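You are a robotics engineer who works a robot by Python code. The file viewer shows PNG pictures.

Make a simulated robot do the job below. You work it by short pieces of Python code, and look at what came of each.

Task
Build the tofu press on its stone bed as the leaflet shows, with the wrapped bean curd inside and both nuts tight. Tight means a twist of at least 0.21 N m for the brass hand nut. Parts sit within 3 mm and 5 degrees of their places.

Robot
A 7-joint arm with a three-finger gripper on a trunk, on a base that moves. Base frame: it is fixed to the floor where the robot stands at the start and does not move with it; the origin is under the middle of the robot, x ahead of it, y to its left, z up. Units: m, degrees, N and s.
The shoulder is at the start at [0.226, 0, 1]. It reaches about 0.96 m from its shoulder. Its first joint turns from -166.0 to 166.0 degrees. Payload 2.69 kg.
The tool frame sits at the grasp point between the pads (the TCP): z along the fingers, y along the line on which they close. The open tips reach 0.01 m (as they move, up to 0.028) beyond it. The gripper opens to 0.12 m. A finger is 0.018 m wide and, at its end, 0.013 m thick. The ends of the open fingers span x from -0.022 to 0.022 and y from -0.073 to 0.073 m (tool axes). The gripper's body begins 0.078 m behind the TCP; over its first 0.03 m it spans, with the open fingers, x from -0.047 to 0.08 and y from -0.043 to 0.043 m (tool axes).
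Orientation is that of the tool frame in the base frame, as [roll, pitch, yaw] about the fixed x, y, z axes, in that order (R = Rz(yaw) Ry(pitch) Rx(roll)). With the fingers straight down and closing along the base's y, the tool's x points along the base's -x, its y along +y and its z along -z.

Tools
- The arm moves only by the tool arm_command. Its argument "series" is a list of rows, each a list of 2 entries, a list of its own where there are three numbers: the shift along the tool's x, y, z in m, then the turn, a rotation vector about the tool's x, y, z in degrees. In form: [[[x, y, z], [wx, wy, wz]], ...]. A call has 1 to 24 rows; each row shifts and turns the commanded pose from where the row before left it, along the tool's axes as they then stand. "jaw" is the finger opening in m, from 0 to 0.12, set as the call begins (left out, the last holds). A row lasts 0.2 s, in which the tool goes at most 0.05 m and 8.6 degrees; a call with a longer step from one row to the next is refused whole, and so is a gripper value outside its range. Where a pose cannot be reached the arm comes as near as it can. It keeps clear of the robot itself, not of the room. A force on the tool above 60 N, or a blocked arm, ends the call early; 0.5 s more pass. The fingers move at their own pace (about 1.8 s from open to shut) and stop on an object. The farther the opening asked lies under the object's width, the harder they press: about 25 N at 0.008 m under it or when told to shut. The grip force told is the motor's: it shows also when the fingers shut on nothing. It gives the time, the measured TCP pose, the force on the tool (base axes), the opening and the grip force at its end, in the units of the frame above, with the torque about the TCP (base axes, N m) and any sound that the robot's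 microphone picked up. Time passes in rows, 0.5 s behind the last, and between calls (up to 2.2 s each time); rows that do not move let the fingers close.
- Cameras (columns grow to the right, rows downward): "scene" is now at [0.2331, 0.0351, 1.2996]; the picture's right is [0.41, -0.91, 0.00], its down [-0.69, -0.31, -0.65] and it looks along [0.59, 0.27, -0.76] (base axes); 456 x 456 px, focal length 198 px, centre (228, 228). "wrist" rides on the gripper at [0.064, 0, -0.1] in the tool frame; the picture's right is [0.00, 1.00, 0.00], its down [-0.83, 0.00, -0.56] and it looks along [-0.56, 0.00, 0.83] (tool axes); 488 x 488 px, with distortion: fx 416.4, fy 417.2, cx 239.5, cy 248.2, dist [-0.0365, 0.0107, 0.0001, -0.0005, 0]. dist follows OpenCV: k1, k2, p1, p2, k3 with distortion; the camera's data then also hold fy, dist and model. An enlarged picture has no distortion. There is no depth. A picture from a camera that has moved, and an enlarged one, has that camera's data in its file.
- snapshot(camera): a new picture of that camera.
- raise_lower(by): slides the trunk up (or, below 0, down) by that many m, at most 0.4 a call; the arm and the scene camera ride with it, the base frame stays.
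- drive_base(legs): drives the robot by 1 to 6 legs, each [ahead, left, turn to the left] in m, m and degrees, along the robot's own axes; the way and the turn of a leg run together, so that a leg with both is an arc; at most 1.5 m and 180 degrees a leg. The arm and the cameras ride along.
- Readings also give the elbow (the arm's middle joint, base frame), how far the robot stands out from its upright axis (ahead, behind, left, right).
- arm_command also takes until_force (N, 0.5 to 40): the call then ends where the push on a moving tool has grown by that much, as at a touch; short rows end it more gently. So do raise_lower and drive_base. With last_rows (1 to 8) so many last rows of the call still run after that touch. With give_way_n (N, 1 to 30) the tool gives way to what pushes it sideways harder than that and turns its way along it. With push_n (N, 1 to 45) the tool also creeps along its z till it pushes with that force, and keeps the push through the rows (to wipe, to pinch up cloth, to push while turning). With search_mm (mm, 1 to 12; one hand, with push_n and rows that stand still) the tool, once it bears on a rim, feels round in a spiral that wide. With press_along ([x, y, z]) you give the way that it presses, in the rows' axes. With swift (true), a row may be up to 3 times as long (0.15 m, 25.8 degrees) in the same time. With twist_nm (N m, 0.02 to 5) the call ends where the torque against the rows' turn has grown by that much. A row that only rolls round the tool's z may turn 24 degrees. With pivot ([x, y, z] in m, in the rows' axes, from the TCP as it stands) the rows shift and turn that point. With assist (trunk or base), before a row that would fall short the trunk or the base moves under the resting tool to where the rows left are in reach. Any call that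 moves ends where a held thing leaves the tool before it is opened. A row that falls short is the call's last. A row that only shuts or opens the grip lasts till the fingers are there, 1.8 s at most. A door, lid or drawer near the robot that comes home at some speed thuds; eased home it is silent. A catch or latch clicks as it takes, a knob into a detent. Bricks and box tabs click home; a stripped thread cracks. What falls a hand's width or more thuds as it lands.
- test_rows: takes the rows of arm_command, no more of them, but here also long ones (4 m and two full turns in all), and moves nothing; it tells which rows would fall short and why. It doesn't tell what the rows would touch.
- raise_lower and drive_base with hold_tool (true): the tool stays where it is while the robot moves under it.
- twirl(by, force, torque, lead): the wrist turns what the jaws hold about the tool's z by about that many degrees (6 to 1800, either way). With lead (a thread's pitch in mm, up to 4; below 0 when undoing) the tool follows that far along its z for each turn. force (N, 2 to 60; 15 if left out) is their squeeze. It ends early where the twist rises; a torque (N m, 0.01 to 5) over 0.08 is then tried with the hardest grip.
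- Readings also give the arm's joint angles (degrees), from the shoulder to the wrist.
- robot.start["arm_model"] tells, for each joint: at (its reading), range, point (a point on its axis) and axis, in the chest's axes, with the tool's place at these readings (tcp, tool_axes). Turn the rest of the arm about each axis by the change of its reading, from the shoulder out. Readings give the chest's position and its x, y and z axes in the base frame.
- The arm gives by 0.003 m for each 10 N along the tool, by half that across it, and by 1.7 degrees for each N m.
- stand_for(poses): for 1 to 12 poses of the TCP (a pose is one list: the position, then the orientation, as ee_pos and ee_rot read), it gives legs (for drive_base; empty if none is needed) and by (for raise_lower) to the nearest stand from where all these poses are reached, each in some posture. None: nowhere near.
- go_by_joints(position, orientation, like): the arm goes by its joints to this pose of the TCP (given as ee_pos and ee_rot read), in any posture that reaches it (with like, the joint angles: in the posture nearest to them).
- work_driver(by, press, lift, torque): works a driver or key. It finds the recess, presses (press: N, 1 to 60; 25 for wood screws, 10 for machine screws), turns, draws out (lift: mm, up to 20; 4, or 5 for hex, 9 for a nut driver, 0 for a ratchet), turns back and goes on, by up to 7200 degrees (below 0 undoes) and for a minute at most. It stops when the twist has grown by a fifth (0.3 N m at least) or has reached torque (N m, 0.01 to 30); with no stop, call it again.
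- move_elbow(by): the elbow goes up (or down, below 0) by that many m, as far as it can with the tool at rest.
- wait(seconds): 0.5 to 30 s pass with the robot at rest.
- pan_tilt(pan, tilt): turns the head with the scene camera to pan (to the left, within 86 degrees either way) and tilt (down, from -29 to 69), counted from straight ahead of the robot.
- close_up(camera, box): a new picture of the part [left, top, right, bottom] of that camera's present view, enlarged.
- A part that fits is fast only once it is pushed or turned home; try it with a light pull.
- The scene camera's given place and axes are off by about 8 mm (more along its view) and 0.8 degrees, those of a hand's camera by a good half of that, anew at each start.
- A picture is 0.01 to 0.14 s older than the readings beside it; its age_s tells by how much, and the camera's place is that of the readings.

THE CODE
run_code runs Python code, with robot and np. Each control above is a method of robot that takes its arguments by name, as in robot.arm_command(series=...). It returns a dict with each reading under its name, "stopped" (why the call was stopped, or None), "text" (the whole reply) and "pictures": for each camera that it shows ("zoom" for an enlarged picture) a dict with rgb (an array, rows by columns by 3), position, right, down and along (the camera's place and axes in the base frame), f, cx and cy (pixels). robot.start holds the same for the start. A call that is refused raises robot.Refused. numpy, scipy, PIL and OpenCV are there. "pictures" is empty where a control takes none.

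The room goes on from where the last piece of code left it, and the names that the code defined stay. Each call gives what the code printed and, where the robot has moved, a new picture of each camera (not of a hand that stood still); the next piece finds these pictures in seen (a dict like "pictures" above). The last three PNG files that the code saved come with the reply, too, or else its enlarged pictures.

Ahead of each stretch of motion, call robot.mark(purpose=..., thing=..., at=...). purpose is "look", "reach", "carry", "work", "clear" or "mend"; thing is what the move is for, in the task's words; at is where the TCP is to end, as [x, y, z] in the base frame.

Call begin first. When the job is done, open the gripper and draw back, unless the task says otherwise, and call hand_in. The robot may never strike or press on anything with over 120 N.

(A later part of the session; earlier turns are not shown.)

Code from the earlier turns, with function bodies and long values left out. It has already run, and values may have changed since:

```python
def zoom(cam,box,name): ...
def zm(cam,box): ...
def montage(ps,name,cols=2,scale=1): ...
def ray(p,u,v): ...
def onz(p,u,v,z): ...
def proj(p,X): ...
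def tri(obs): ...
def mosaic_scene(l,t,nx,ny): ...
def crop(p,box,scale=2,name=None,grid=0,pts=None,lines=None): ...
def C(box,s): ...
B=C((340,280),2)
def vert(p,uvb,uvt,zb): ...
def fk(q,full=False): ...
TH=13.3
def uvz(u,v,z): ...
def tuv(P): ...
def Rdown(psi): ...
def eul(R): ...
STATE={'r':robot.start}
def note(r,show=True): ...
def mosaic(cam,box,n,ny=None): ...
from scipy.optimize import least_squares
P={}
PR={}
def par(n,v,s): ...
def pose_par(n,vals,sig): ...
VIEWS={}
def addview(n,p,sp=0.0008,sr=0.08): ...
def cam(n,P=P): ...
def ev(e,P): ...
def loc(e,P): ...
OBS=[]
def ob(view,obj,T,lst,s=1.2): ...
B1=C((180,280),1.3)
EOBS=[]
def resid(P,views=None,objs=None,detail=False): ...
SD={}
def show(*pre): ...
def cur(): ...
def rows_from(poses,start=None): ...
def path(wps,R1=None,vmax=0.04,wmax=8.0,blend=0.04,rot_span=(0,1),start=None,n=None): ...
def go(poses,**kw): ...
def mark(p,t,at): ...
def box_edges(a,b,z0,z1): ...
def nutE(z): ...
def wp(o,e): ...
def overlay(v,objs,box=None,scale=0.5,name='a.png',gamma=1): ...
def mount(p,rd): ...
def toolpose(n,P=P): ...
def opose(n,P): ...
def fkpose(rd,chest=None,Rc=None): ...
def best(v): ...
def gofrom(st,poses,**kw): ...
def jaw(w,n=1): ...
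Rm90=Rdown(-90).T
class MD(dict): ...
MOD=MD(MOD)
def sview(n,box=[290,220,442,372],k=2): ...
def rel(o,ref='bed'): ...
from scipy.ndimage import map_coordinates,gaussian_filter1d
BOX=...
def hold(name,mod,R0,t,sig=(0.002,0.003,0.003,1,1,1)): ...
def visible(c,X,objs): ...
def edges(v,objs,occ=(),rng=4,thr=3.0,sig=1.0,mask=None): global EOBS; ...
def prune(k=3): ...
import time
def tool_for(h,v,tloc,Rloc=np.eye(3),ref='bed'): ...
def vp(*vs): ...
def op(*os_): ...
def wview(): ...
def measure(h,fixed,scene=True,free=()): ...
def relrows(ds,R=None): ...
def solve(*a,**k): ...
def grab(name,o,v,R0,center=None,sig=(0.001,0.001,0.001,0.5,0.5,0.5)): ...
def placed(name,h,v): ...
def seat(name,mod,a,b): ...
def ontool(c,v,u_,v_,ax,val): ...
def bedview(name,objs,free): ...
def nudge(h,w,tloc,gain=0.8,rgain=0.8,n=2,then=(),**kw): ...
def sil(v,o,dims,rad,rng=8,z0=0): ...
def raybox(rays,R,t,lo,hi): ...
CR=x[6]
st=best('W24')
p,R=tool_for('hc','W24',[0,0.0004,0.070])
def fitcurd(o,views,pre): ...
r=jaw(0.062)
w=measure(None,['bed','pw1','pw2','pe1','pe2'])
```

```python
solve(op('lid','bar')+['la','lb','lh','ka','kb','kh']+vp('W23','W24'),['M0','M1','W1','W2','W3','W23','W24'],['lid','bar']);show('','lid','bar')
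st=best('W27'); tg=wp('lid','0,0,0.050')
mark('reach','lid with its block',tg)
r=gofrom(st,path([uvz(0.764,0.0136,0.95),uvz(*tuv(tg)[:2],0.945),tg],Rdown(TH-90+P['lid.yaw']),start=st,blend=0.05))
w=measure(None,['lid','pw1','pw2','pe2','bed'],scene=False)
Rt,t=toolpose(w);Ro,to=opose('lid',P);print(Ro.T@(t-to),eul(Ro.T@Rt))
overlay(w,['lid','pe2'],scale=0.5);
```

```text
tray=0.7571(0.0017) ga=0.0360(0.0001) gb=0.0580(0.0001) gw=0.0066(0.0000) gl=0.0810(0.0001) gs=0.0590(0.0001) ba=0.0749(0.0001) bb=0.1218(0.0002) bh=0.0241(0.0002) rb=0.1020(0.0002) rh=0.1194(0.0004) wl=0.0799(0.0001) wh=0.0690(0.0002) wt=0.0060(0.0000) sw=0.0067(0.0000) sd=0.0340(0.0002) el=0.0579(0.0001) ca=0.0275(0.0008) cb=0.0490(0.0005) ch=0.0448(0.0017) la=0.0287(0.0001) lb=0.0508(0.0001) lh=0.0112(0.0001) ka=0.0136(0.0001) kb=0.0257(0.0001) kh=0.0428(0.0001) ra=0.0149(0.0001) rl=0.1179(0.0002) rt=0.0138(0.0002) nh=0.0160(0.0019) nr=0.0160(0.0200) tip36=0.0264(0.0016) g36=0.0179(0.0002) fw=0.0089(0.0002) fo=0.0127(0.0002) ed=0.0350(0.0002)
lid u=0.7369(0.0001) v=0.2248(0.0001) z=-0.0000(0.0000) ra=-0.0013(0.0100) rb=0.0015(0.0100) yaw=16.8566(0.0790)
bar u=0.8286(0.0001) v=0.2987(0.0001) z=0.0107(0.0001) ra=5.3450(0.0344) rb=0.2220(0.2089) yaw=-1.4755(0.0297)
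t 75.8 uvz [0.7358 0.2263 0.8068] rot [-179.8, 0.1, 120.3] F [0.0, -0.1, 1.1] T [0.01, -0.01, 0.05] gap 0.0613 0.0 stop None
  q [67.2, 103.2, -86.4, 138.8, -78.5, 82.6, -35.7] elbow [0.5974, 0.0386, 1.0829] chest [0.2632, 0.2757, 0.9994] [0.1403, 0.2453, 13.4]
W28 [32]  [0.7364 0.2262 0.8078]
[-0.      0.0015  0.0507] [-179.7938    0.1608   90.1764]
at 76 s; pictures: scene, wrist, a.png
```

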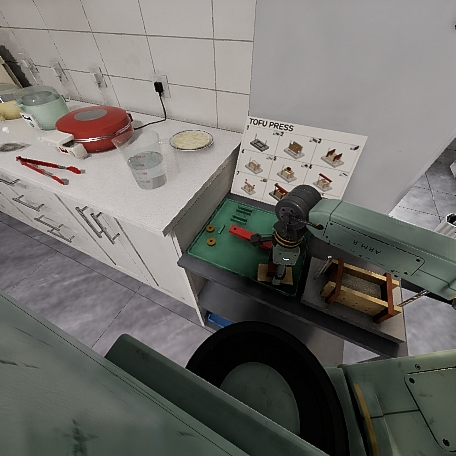

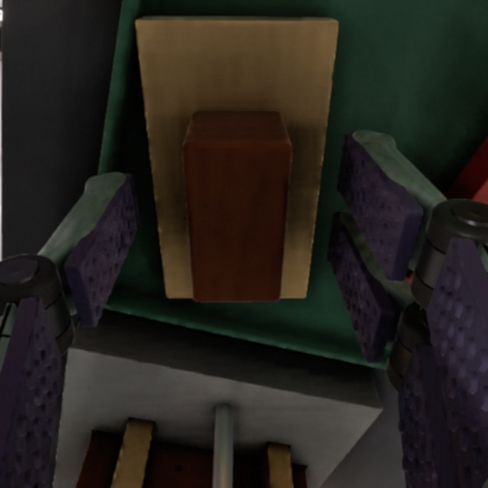

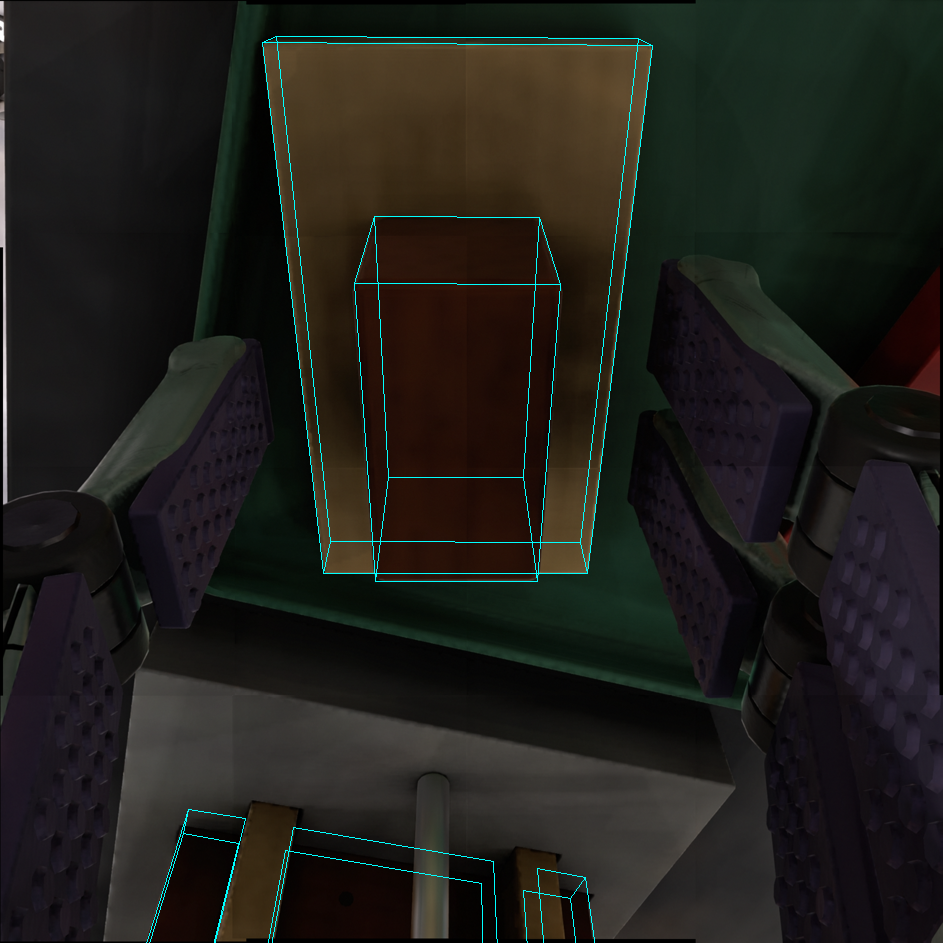

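```python
grab('hl','lid','W28',Rm90,dict(u=-0.0003,yaw=0))
r=jaw(0.0)
st=best('W28'); p,R=tool_for('hl','W28',[0,0.0005,0.070])
mark('carry','lid with its block',p-[0,0,0.025])
r=gofrom(st,path([uvz(0.7364,0.2262,0.97),uvz(*tuv(p)[:2],0.97),p],R,start=st,blend=0.04,vmax=0.035,rot_span=(0.15,0.8)))
w=measure('hl',['bed','pw1','pw2','pe1','pe2'])
overlay('S'+w[1:],['hl@'+w],(100,100,700,700),1.2,'a.png',0.7);overlay(w,['hl@'+w],scale=0.4,name='b.png');
```

```text
t 76.9 uvz [0.7359 0.2264 0.8067] rot [-179.9, 0.1, 120.3] F [0.2, -1.1, 1.0] T [0.04, 0.0, -0.03] gap 0.0282 24.2 stop None
  q [67.2, 103.2, -86.4, 138.8, -78.6, 82.6, -35.7] elbow [0.5974, 0.0386, 1.0829] chest [0.2633, 0.2757, 0.9993] [0.1403, 0.2453, 13.4]
t 80.2 uvz [0.7628 0.0163 0.8936] rot [180.0, -0.2, 103.1] F [0.1, 0.6, -1.2] T [0.02, -0.03, 0.0] gap 0.0282 25.0 stop None
  q [92.2, 101.4, -75.3, 121.4, -72.4, 96.2, -58.1] elbow [0.4648, -0.0398, 1.0819] chest [0.2633, 0.2758, 0.9995] [0.1403, 0.2453, 13.4]
W29 [28, 63] (array([-0.7591,  0.6929, 66.9643]), array([ 0.2034, -0.1238,  0.0184])) [0.7634 0.0157 0.8941]
at 80 s; pictures: scene, wrist, a.png, b.png
```

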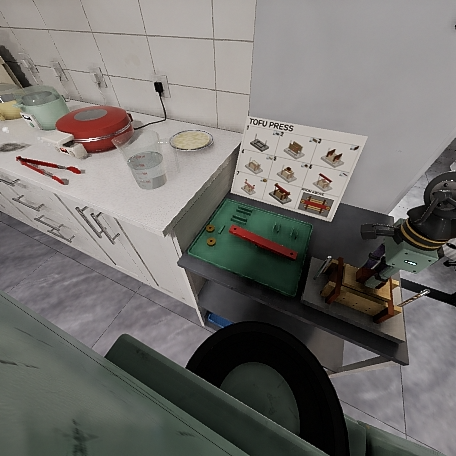

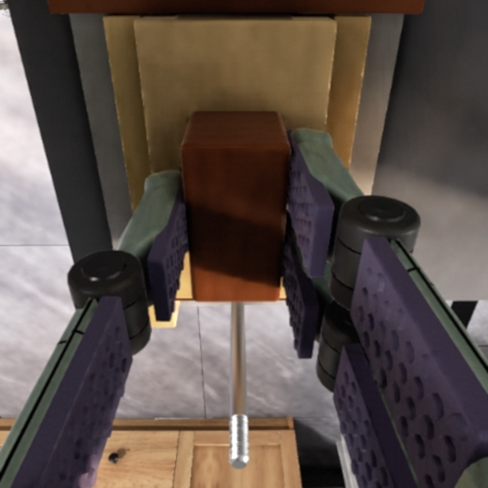

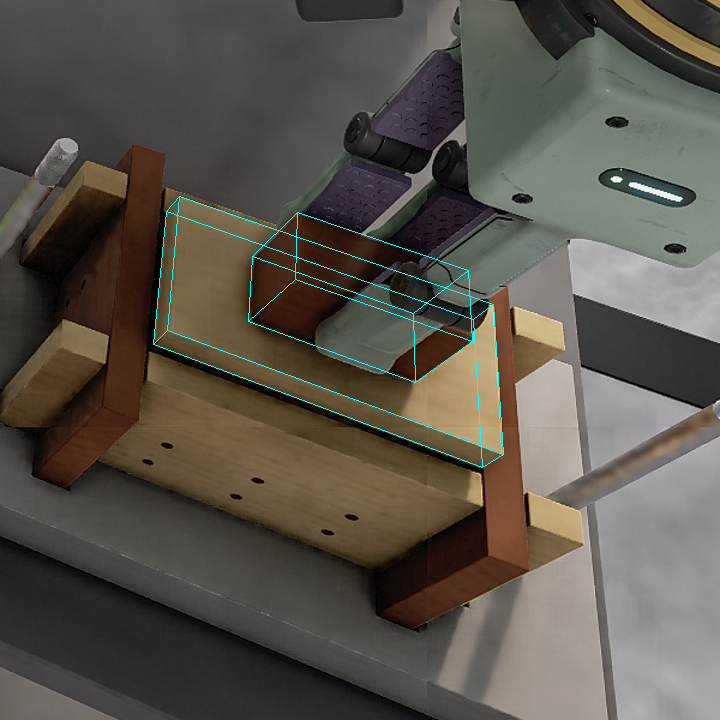

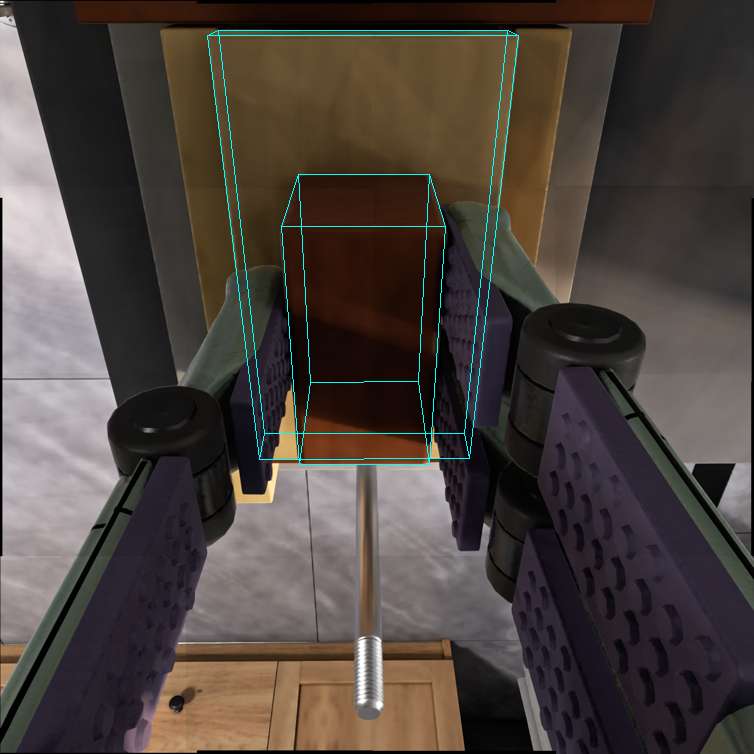

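```python
r=note(robot.arm_command(series=relrows([(0.55,-0.1,-1),(0,0,-1.5),(0,0,-2),(0,0,-3),(0,0,-4),(0,0,-4),(0,0,-3)]+[(0,0,-2)]*5),until_force=4))
w=measure('hl',['bed','pw1','pw2','pe1','pe2'])
overlay('S'+w[1:],[],(100,100,700,700),1.0,'a.png',0.7);
```

```text
t 83.0 uvz [0.7638 0.016  0.872 ] rot [180.0, -0.1, 103.1] F [1.4, 0.2, 0.7] T [-0.1, 0.02, 0.02] gap 0.0282 24.5 stop stopped in row 12: the force on the tool changed by as much as was asked; the commanded pose now lies on the row's line, as far along as the tool got
  q [92.1, 100.0, -77.8, 122.4, -74.9, 94.7, -57.7] elbow [0.4636, -0.0416, 1.0687] chest [0.2632, 0.2757, 0.9995] [0.1403, 0.2452, 13.4]
W30 [25, 59] (array([ 0.8689,  0.4349, 45.8002]), array([ 0.0078, -0.388 ,  0.1489])) [0.7648 0.0157 0.8732]
at 83 s; pictures: scene, wrist, a.png
```

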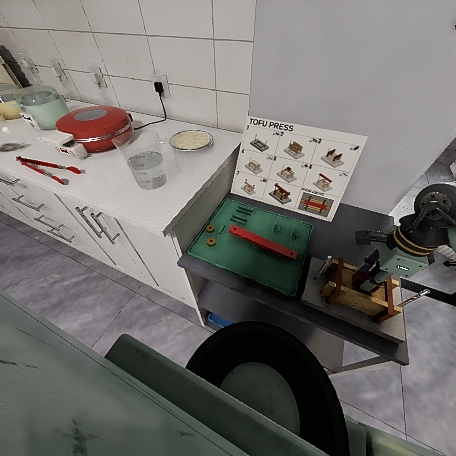

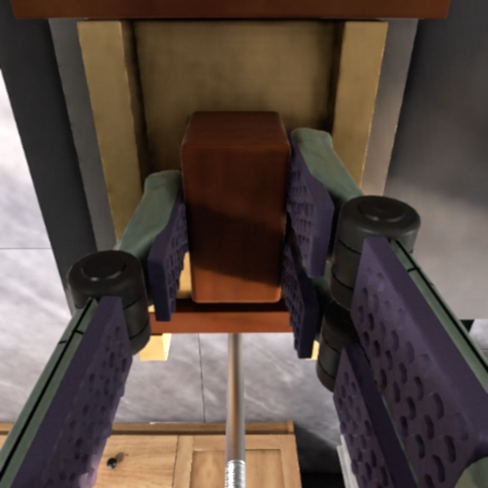

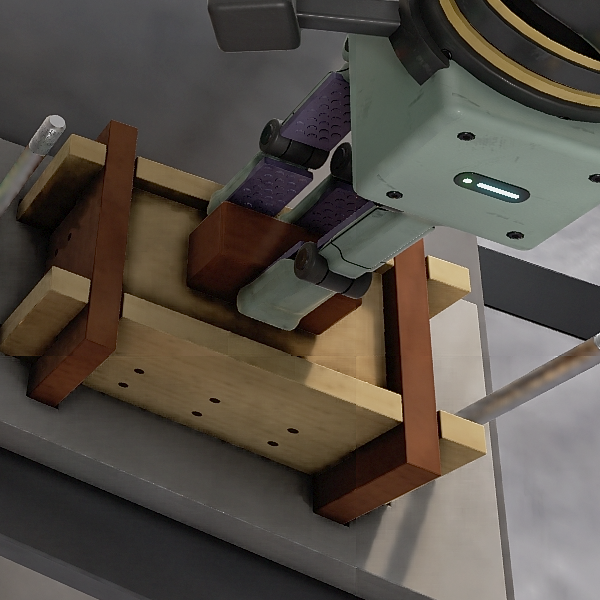

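```python
mark('clear','lid with its block',uvz(0.7648,0.0157,0.95))
r=jaw(0.048)
placed('pl','hl','W30')
print('rail',tuv(tri([(cam('M0'),*B(487,478)),(cam('M1'),*B1(576,459))])[0]),tuv(tri([(cam('M0'),*B(120,432)),(cam('M1'),*B1(287,358))])[0]))
st=best('W30'); tg=wp('bar','0,0,0.0268+0.004'); Rb=opose('bar',P)[0]
mark('reach','red bar',tg)
r=gofrom(st,path([uvz(0.7648,0.0157,0.95),tg+[0,0,0.135],tg],Rb@Rdown(-90),start=st,blend=0.05,rot_span=(0.2,0.8)))
w=measure(None,['bar','bed','pw1','pe2'],scene=False)
Rt,t=toolpose(w);Ro,to=opose('bar',P);print(Ro.T@(t-to),eul(Ro.T@Rt))
overlay(w,['bar'],scale=0.5);
```

```text
t 83.8 uvz [0.7637 0.016  0.872 ] rot [180.0, -0.1, 103.1] F [1.2, -0.5, 0.3] T [-0.02, 0.01, -0.02] gap 0.0484 0.1 stop None
  q [92.1, 100.1, -77.8, 122.4, -74.8, 94.7, -57.7] elbow [0.4636, -0.0416, 1.0687] chest [0.2633, 0.2757, 0.9995] [0.1403, 0.2453, 13.4]
rail [0.8123 0.3126 0.7674] [0.8109 0.4521 0.767 ]
t 87.1 uvz [0.8279 0.2948 0.796 ] rot [-180.0, -5.1, 101.7] F [1.1, 0.4, -0.5] T [-0.01, 0.04, -0.02] gap 0.0484 0.0 stop None
  q [51.7, 101.4, -91.4, 121.2, -79.0, 78.2, -19.8] elbow [0.6588, 0.1119, 1.0684] chest [0.2633, 0.2757, 0.9995] [0.1403, 0.2453, 13.4]
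W31 [5]  [0.8293 0.2952 0.7966]
[ 0.0007 -0.0007  0.0291] [179.812    0.3177  89.8609]
at 87 s; pictures: scene, wrist, a.png
```

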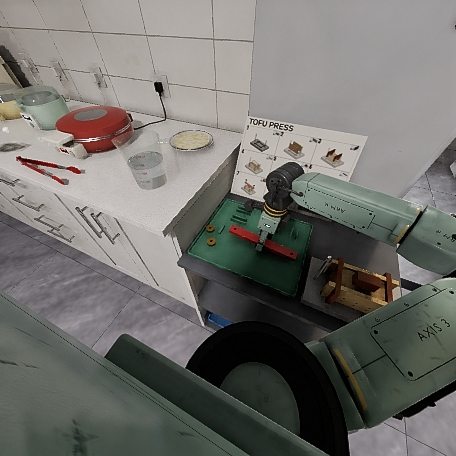

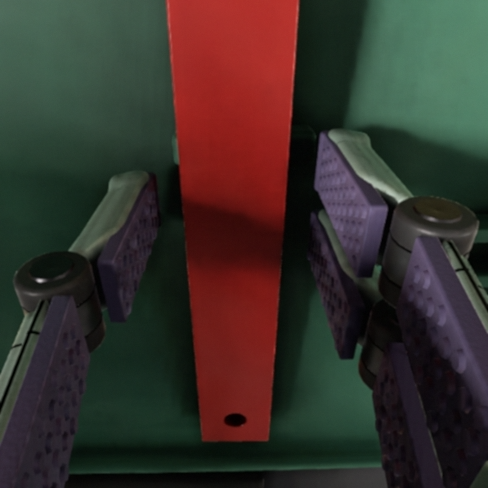

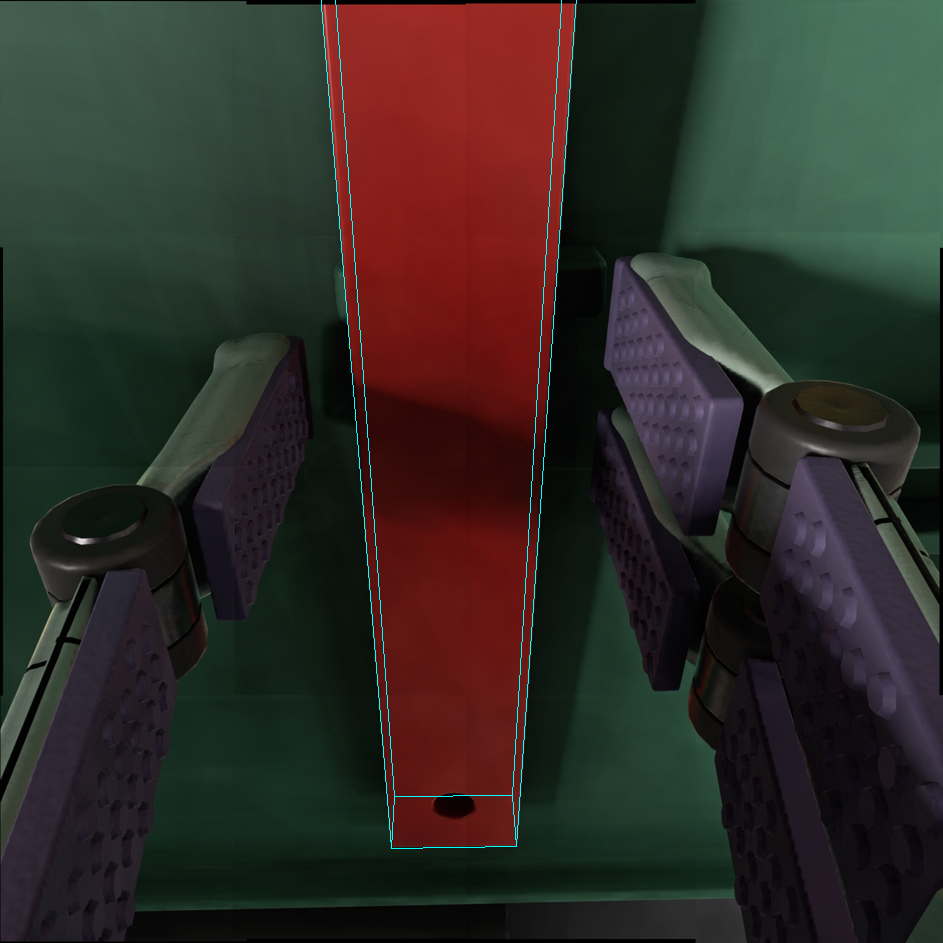

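```python
grab('hb','bar','W31',Rm90,dict(u=-0.0001,yaw=0))
r=jaw(0.0)
st=best('W31'); p,R=tool_for('hb','W31',[0,0,P['rh']+0.006])
mark('carry','red bar',p-[0,0,0.037])
r=gofrom(st,path([uvz(0.8293,0.2952,0.96),uvz(*tuv(p)[:2],0.96),p],R,start=st,blend=0.04,vmax=0.035,rot_span=(0.15,0.7)))
w=measure('hb',['bed','pw1','pw2','pe1','pe2','pl'])
overlay('S'+w[1:],['hb@'+w],(50,50,912,700),1.2,'a.png',0.7);overlay(w,['hb@'+w,'pw1','pw2','pe1','pe2'],scale=0.5,name='b.png');
```

```text
t 88.0 uvz [0.828  0.2947 0.796 ] rot [-180.0, -5.1, 101.7] F [0.2, -0.3, -0.1] T [0.0, -0.01, 0.01] gap 0.0301 25.3 stop None
  q [51.8, 101.4, -91.4, 121.3, -79.1, 78.2, -19.8] elbow [0.6597, 0.1068, 1.0709] chest [0.2633, 0.2757, 0.9995] [0.1403, 0.2453, 13.4]
t 91.6 uvz [0.7638 0.0126 0.9288] rot [179.9, -0.1, 103.2] F [0.1, 0.4, -0.6] T [-0.01, 0.02, -0.02] gap 0.0301 24.9 stop None
  q [91.7, 102.6, -70.9, 118.8, -69.4, 99.9, -58.8] elbow [0.4624, -0.0349, 1.0875] chest [0.2633, 0.2757, 0.9996] [0.1403, 0.2453, 13.4]
W32 [14, 60] (array([ -0.3506,   0.0869, 123.723 ]), array([0.6008, 0.1838, 0.1006])) [0.7638 0.0124 0.9289]
at 92 s; pictures: scene, wrist, a.png, b.png
```

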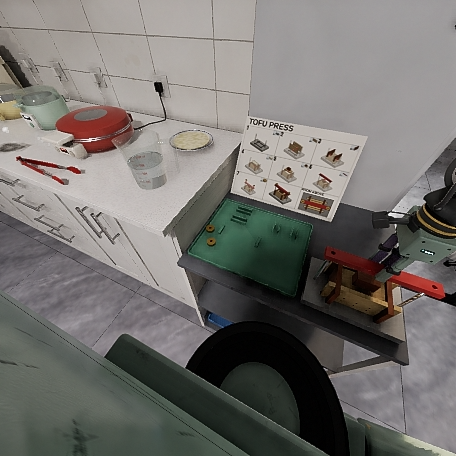

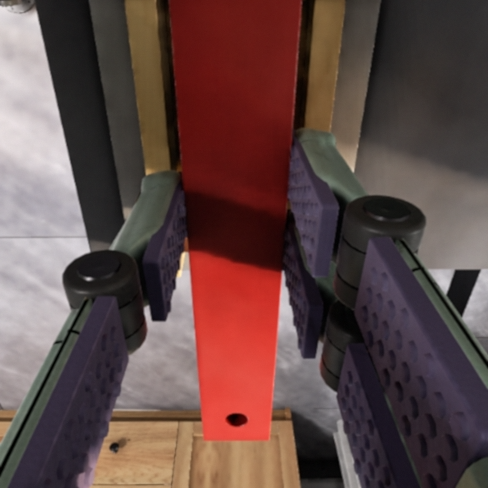

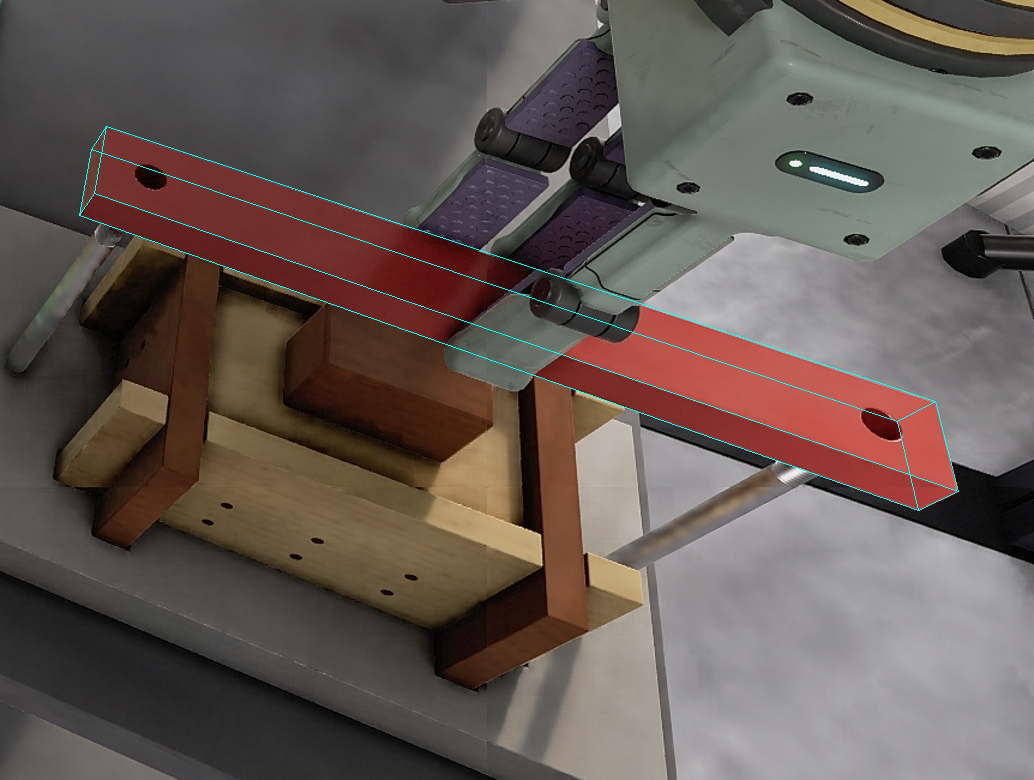

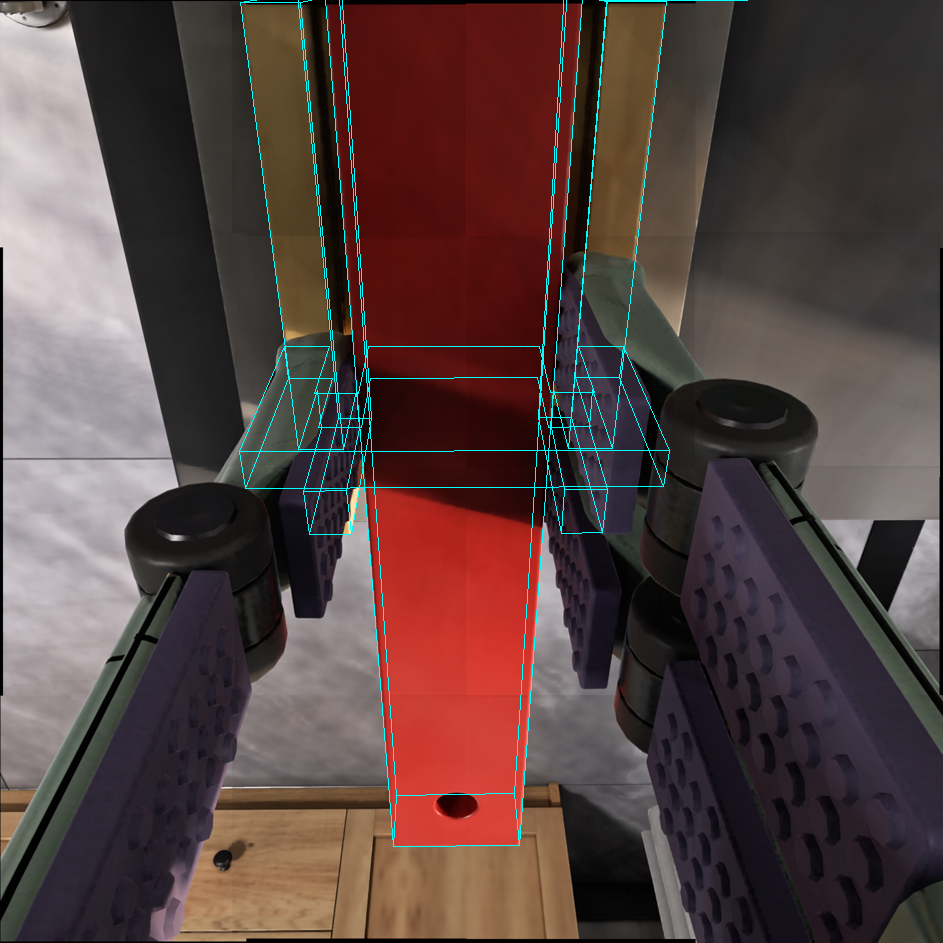

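```python
r=nudge('hb','W32',[0,0,122],gain=0.2,rgain=0.5,n=1,then=[1.5,1.5,2,3,4,5,5,4,3,2,2,2,2],until_force=4)
w=measure('hb',['bed','pw1','pw2','pe1','pe2','pl'])
overlay('S'+w[1:],[],(50,50,912,700),1.0,'a.png',0.7);
```

```text
t 95.1 uvz [0.7634 0.0129 0.894 ] rot [179.7, 0.4, 103.3] F [1.0, 0.7, 0.5] T [0.02, 0.02, 0.0] gap 0.0301 24.6 stop stopped in row 14: the force on the tool changed by as much as was asked; the commanded pose now lies on the row's line, as far along as the tool got
  q [92.0, 100.3, -74.6, 121.4, -73.5, 97.3, -58.1] elbow [0.4678, -0.0392, 1.0738] chest [0.2633, 0.2757, 0.9996] [0.1403, 0.2453, 13.4]
W33 [15, 52] (array([ 0.4719, -0.2124, 89.4892]), array([ 0.067 , -0.0698,  0.1413])) [0.7646 0.0122 0.8948]
at 95 s; pictures: scene, wrist, a.png
```

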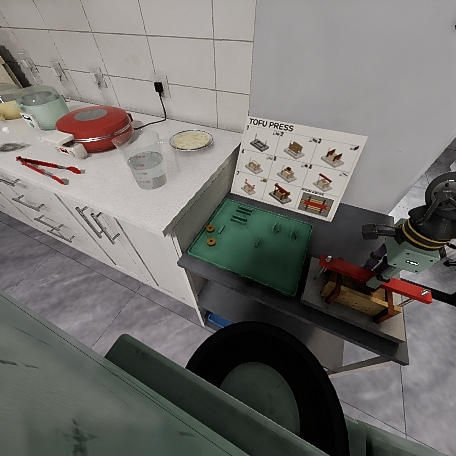

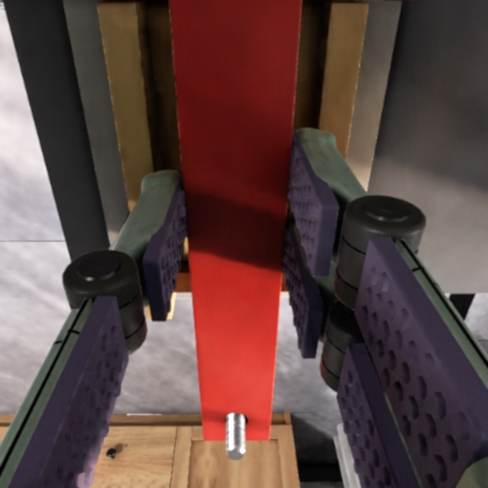

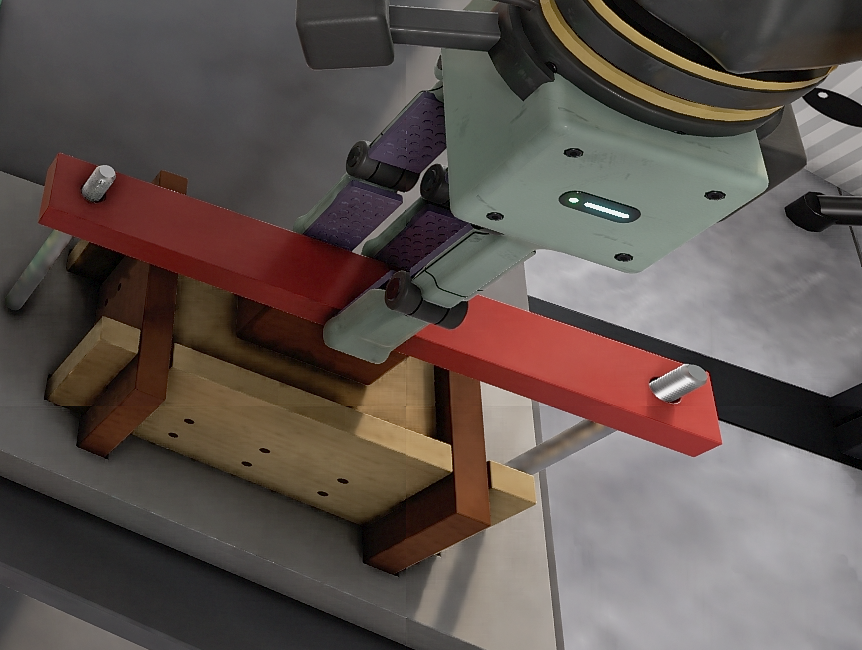

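```python
placed('pb','hb','W33')
ims=[]
for v in ('M0','M1'):
    for n in ('n1','n2'):
        q=proj(cam(v),wp(n,'0,0,nh'))[0].round().astype(int); print(v,n,q)
        ims.append(overlay(v,[],(q[0]-45,q[1]-40,q[0]+45,q[1]+50),5,None,0.7))
montage(ims,'a.png')
c=cam('W25');hs=np.arange(0.098,0.117,0.00005)
X=np.array([wp('bed',f'0.0005,-rb+0.004,{h}') for h in hs]);q=proj(c,X)
g=map_coordinates(c['rgb'].astype(float).mean(2),[q[:,1],q[:,0]],order=1);g-=gaussian_filter1d(g,30)
ps_=np.arange(0.6,3,0.01);print('pitch',ps_[np.argmax([abs((g*np.exp(2j*np.pi*hs*1000/p_)).sum()) for p_ in ps_])])
q=q.mean(0).astype(int);overlay('W25',[],(q[0]-100,q[1]-120,q[0]+100,q[1]+160),3,'b.png');
```

```text
M0 n1 [358 534]
M0 n2 [352 481]
M1 n1 [355 607]
M1 n2 [349 527]
pitch 1.2500000000000004
at 95 s; pictures: a.png, b.png
```

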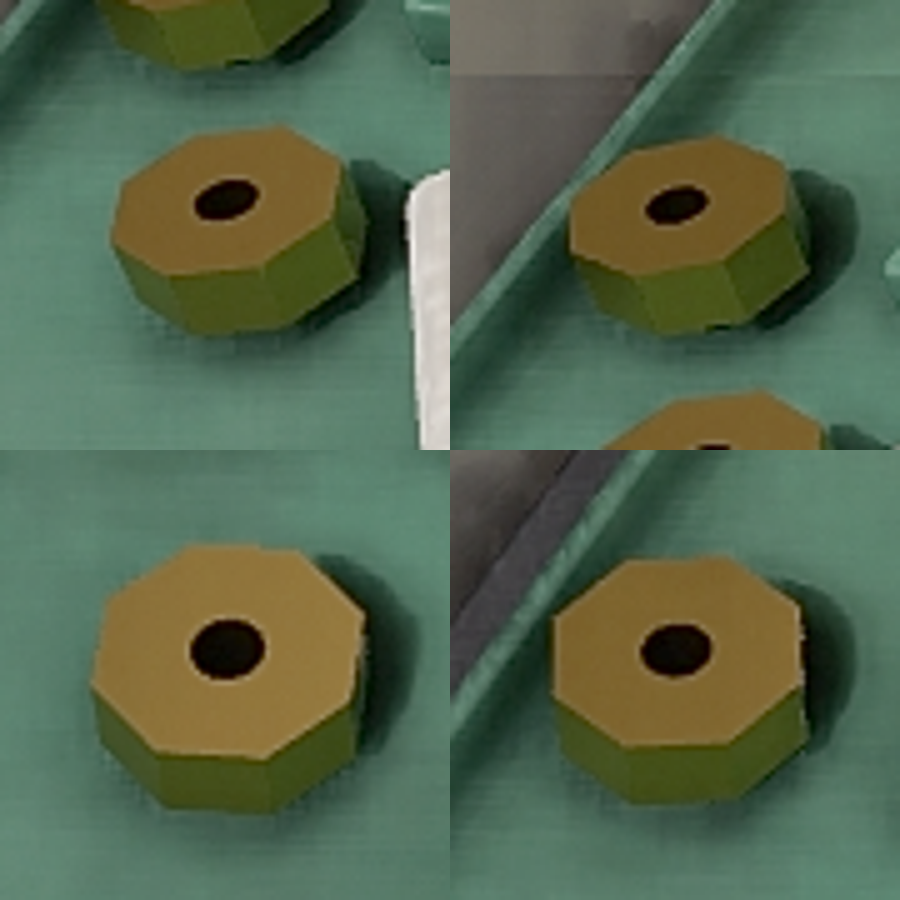

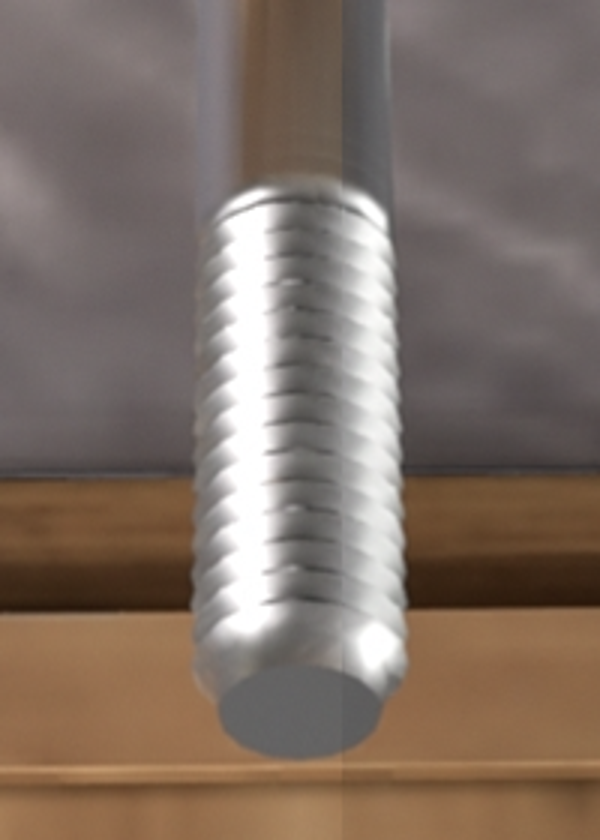

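```python
def nutc(k,z): return f'nr*np.cos({k%8}*np.pi/4+np.pi/8),nr*np.sin({k%8}*np.pi/4+np.pi/8),{z}'
def nutobs(v,n,T,top,bot,s,init=False):
    c=cam(v);R,t=opose(n,P)
    def ang(q,h):
        o,d=ray(c,*T(*q));o=R.T@(o-t);d=R.T@d;X=o+d*(h-o[2])/d[2];return np.degrees(np.arctan2(X[1],X[0]))
    if init:
        a=np.array([ang(q,P['nh']) for q in top])-22.5; P[n.split('@')[0]+'.yaw']+=np.degrees(np.angle(np.exp(1j*np.radians(a*8)).sum()))/8; R,t=opose(n,P)
    for qs,h,z in ((top,P['nh'],'nh'),(bot,0,'nb')):
        ob(v,n,T,[(nutc(int(round((ang(q,h)-22.5)/45)),z),*q) for q in qs],s)
par('nb',0,0.002)
def TT(q,ox,oy): f=C((q[0]-45,q[1]-40),5); return lambda x,y:f(x-ox,y-oy)
nutobs('M0','n1',TT((358,534),0,0),[(111,241),(122,183),(192,136),(283,125),(342,156),(334,216),(262,266),(167,276)],[(190,335),(281,326),(355,277)],0.6,True)
nutobs('M0','n2',TT((352,481),450,0),[(573,255),(572,201),(632,152),(719,135),(783,156),(787,210),(725,259),(635,277)],[(660,335),(747,320),(809,270)],0.6,True)
nutobs('M1','n1',TT((355,607),0,450),[(91,686),(105,601),(189,545),(297,550),(365,613),(353,700),(265,760),(155,753)],[(162,806),(270,814),(356,755)],0.6)
nutobs('M1','n2',TT((349,527),450,450),[(553,695),(555,617),(627,560),(728,556),(801,606),(803,684),(729,743),(625,747)],[(631,804),(733,799),(808,742)],0.6)
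solve(op('n1','n2')+['nh','nr','nb'],['M0','M1'],['n1','n2']);show('n1','n2');print(P['nh'],P['nr'],P['nb'],SD['nh'],2*P['nr']*np.cos(np.pi/8),STATE['fit'])
# gripper body extents from two scene views
overlay('S20',[],(200,0,800,350),1.5,'a.png',0.7);overlay('S13',[],(300,80,900,560),1.5,'b.png',0.7);
```

```text
n1 u=0.7624(0.0002) v=0.4570(0.0002) z=0.0000(0.0000) ra=-0.0001(0.0100) rb=-0.0000(0.0100) yaw=21.1885(0.3419)
n2 u=0.8138(0.0003) v=0.4885(0.0002) z=-0.0000(0.0000) ra=-0.0001(0.0100) rb=-0.0001(0.0100) yaw=-16.4625(0.3631)
0.01507170905187688 0.016001569971289775 0.0036957697405604244 0.0002929779527389139 0.029567045969043682 it 5 rms 1.5973585510546715
at 95 s; pictures: a.png, b.png
```

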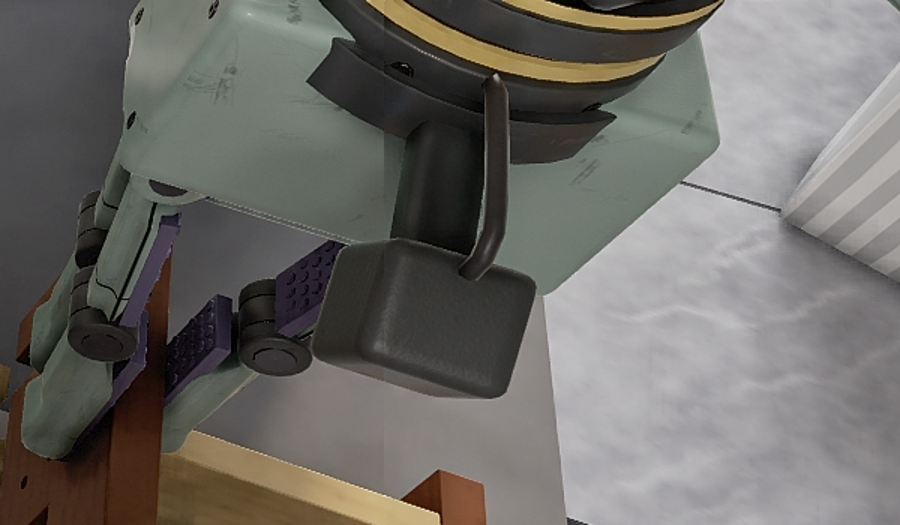

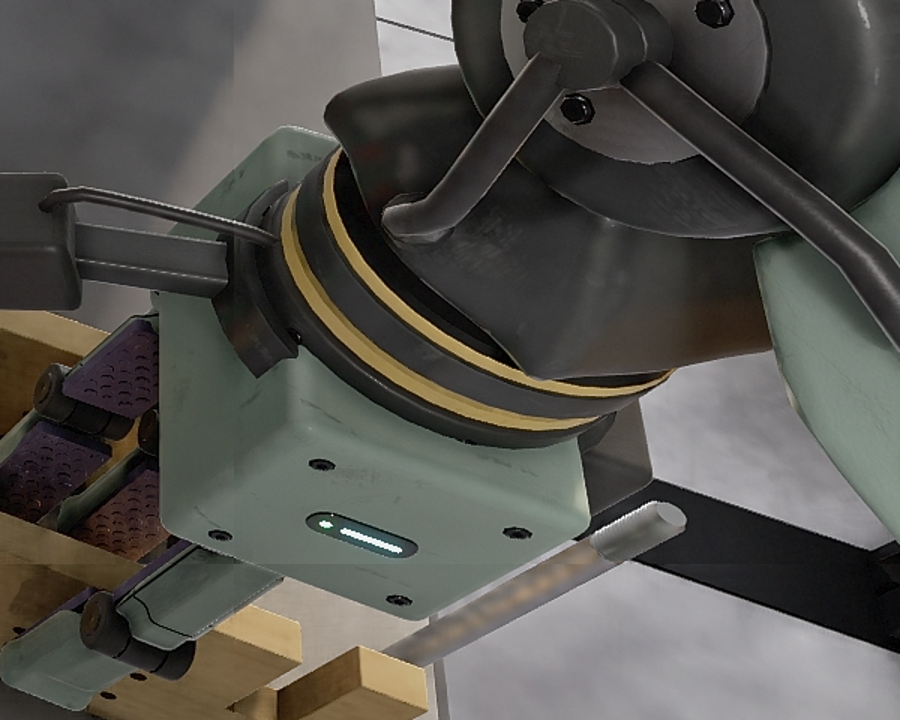

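```python
mark('clear','red bar',uvz(0.7646,0.0122,0.955))
r=jaw(0.046)
PSI1=P['n1.yaw']-45
st=best('W33'); tg=wp('n1','0,0,0.0268+0.005')
mark('reach','first brass hand nut',tg)
r=gofrom(st,path([uvz(0.7646,0.0122,0.955),uvz(0.7624,0.25,0.955),uvz(0.7624,0.445,0.90),tg+[0,0,0.03]],Rdown(TH+PSI1),start=st,blend=0.05,rot_span=(0.15,0.7)))
w=wview()
overlay(w,['n1','n2'],scale=0.6,gamma=0.8);
```

```text
t 96.1 uvz [0.7634 0.0129 0.894 ] rot [179.7, 0.4, 103.3] F [-0.8, -0.7, -0.2] T [0.0, 0.0, 0.01] gap 0.0462 0.0 stop None
  q [92.0, 100.3, -74.6, 121.4, -73.5, 97.3, -58.1] elbow [0.4678, -0.0392, 1.0738] chest [0.2633, 0.2757, 0.9996] [0.1403, 0.2453, 13.4]
t 99.7 uvz [0.7602 0.4584 0.8169] rot [-180.0, -0.1, 169.3] F [-1.4, 0.3, -0.4] T [0.01, 0.0, 0.01] gap 0.0462 0.0 stop None
  q [24.1, 104.1, -89.8, 119.2, -77.4, 83.4, -61.5] elbow [0.7102, 0.268, 1.0885] chest [0.2633, 0.2758, 0.9995] [0.1403, 0.2453, 13.4]
at 100 s; pictures: scene, wrist, a.png
```

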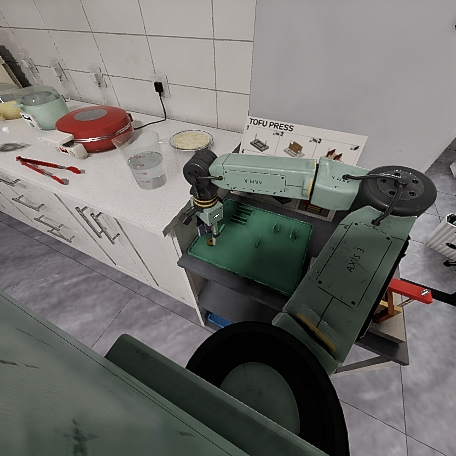

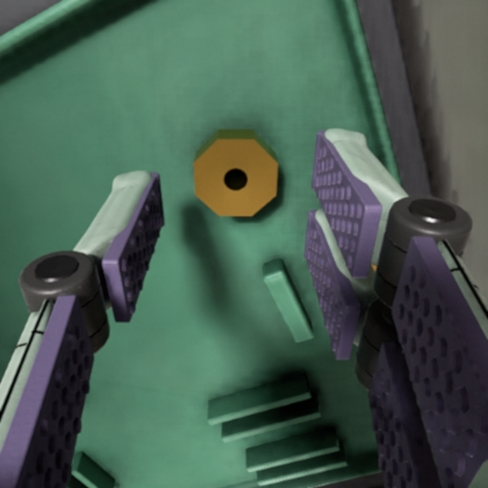

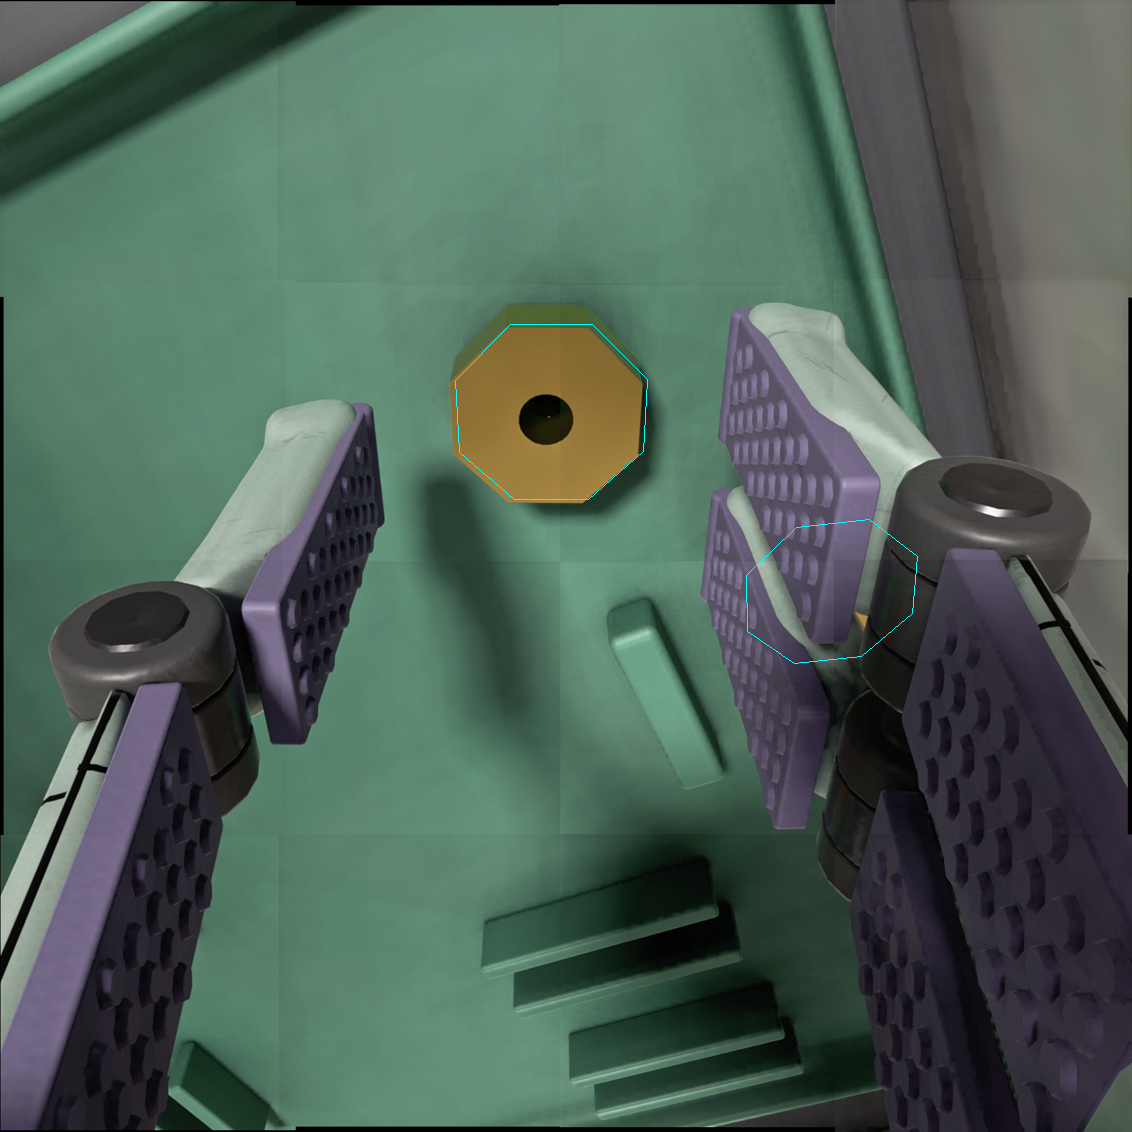

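```python
def fastsolve(names,views,iters=4):
    O=[o for o in OBS if o[0] in views];E=[e for e in EOBS if e[0] in views]
    ex=sorted({o[2] for o in O}|{e[2] for e in E}|{e[3] for e in E});ei={e:i for i,e in enumerate(ex)}
    obj=sorted({o[1] for o in O+E});oi={e:i for i,e in enumerate(obj)};vi={v:i for i,v in enumerate(views)}
    code=compile('['+','.join('('+e+')' for e in ex)+']','e','eval')
    Oa=np.array([[vi[o[0]],oi[o[1]],ei[o[2]]] for o in O]);Ouv=np.array([o[3] for o in O]);Os=np.array([o[4] for o in O])
    Ea=np.array([[vi[e[0]],oi[e[1]],ei[e[2]],ei[e[3]]] for e in E for _ in e[4]]);Ep=np.array([q for e in E for q in e[4]]);Es=np.array([e[5] for e in E for _ in e[4]])
    mu=np.array([PR[n][0] for n in names]);sg=np.array([PR[n][1] for n in names]);x0=np.array([P[n] for n in names])
    sc=np.array([min(PR[n][1],0.1 if (n.split('.')[-1] in('ra','rb','yaw','r0','r1','r2') and '.' in n) else 0.001) for n in names])
    def f(x):
        Q=dict(P);xx=x0+x*sc;Q.update(zip(names,xx));L=np.array(eval(code,{'np':np},Q),float)
        cs=[cam(v,Q) for v in views];CRm=np.array([[c['right'],c['down'],c['along']] for c in cs]);CP=np.array([c['position'] for c in cs]);CF=np.array([[c['f'],c['cx'],c['cy']] for c in cs])
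        ps=[opose(o,Q) for o in obj];OR=np.array([p[0] for p in ps]);OT=np.array([p[1] for p in ps])
        def pj(v,o,e):
            X=np.einsum('nij,nj->ni',CRm[v],np.einsum('nij,nj->ni',OR[o],L[e])+OT[o]-CP[v]);return X[:,:2]/X[:,2:]*CF[v,:1]+CF[v,1:]
        a=pj(Ea[:,0],Ea[:,1],Ea[:,2]);d=pj(Ea[:,0],Ea[:,1],Ea[:,3])-a
        r=np.r_[((pj(*Oa.T)-Ouv)/Os[:,None]).ravel(),((Ep-a)[:,1]*d[:,0]-(Ep-a)[:,0]*d[:,1])/np.hypot(*d.T)/Es]
        return np.r_[np.sign(r)*np.sqrt(np.log1p(r*r)),(xx-mu)/sg]
    x=np.zeros(len(names))
    for it in range(iters):
        r0=f(x);J=np.stack([(f(x+1e-3*e)-r0)/1e-3 for e in np.eye(len(x))],1);H=J.T@J;dx=-np.linalg.solve(H,J.T@r0);a=1
        while (f(x+a*dx)**2).sum()>(r0**2).sum() and a>0.01: a/=2
        x+=a*dx
    P.update(zip(names,x0+x*sc));SD.update(zip(names,np.sqrt(np.diag(np.linalg.inv(H)))*sc));print('rms',np.sqrt(np.mean(f(x)**2)),np.abs(a*dx).max())
for rg in (14,5): edges('W34',['n1'],[],rg,2,1.0); solve(vp('W34'),['W34'])
t0=time.time();fastsolve(list(PR),list(VIEWS));print(time.time()-t0)
show('','scene','wrist','bed','n1','n2','hw1','he1','he2','hl','hb')
def intool(o,v):
    Rt,t=toolpose(v);Ro,to=opose(o,P);e=eul(Rdown(0)@Rt.T@Ro);e[2]=(e[2]+22.5)%45-22.5
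    return Rt.T@(to+Ro[:,2]*0.01-t)*1000,e
print(intool('n1','W34'))
```

```text
rms 0.538303966175706 0.11876022901328095
6.17865252494812
 tray=0.7571(0.0002) ga=0.0359(0.0000) gb=0.0580(0.0000) gw=0.0067(0.0000) gl=0.0810(0.0001) gs=0.0590(0.0001) ba=0.0748(0.0001) bb=0.1216(0.0001) bh=0.0240(0.0001) rb=0.1019(0.0001) rh=0.1191(0.0003) wl=0.0797(0.0001) wh=0.0691(0.0001) wt=0.0059(0.0000) sw=0.0067(0.0000) sd=0.0338(0.0001) el=0.0577(0.0001) ca=0.0274(0.0009) cb=0.0491(0.0006) ch=0.0401(0.0018) la=0.0287(0.0000) lb=0.0506(0.0001) lh=0.0114(0.0001) ka=0.0135(0.0000) kb=0.0256(0.0001) kh=0.0430(0.0001) ra=0.0149(0.0000) rl=0.1177(0.0001) rt=0.0137(0.0001) nh=0.0154(0.0004) nr=0.0161(0.0001) tip36=0.0255(0.0005) g36=0.0178(0.0002) fw=0.0089(0.0002) fo=0.0128(0.0002) ed=0.0351(0.0001) nb=0.0046(0.0005)
scene t0=0.0091(0.0004) r0=-0.0998(0.0272) t1=-0.0003(0.0004) r1=-0.4747(0.0361) t2=-0.0195(0.0005) r2=-0.0224(0.0330) f=0.0013(0.0008)
wrist t0=0.0003(0.0001) r0=0.4398(0.0228) t1=0.0004(0.0001) r1=0.4603(0.0294) t2=0.0081(0.0002) r2=0.3517(0.0325) f=-0.0010(0.0008)
bed u=0.7638(0.0001) v=0.0136(0.0001) z=0.7763(0.0002) ra=0.0009(0.0095) rb=-0.0056(0.0097) yaw=-0.0624(0.0371)
n1 u=0.7624(0.0004) v=0.4561(0.0003) z=0.0000(0.0000) ra=0.0001(0.0100) rb=-0.0001(0.0100) yaw=20.7092(0.2729)
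n2 u=0.8138(0.0004) v=0.4875(0.0004) z=-0.0000(0.0000) ra=0.0000(0.0100) rb=-0.0000(0.0100) yaw=-16.7189(0.3972)
hw1 u=-0.0003(0.0001) v=-0.0011(0.0001) z=-0.0704(0.0001) ra=0.3561(0.0598) rb=0.2276(0.0821) yaw=-0.0266(0.0417)
he1 u=-0.0011(0.0002) v=0.0001(0.0002) z=-0.0698(0.0002) ra=0.2625(0.0970) rb=0.0155(0.0885) yaw=-0.0654(0.0502)
he2 u=0.0002(0.0002) v=0.0007(0.0002) z=-0.0710(0.0002) ra=1.0075(0.1180) rb=-0.3132(0.1578) yaw=-0.0502(0.0579)
hl u=0.0000(0.0001) v=-0.0017(0.0001) z=-0.0510(0.0002) ra=-0.0676(0.0891) rb=-0.2842(0.1298) yaw=0.1186(0.0957)
hb u=-0.0002(0.0001) v=0.0012(0.0002) z=-0.0288(0.0002) ra=0.4377(0.0803) rb=0.3181(0.2327) yaw=0.0848(0.0523)
(array([-2.0885, -0.1367, 50.4487]), array([-0.0046, -0.1362, -0.281 ]))
at 100 s; pictures: none, as the robot has not moved
```

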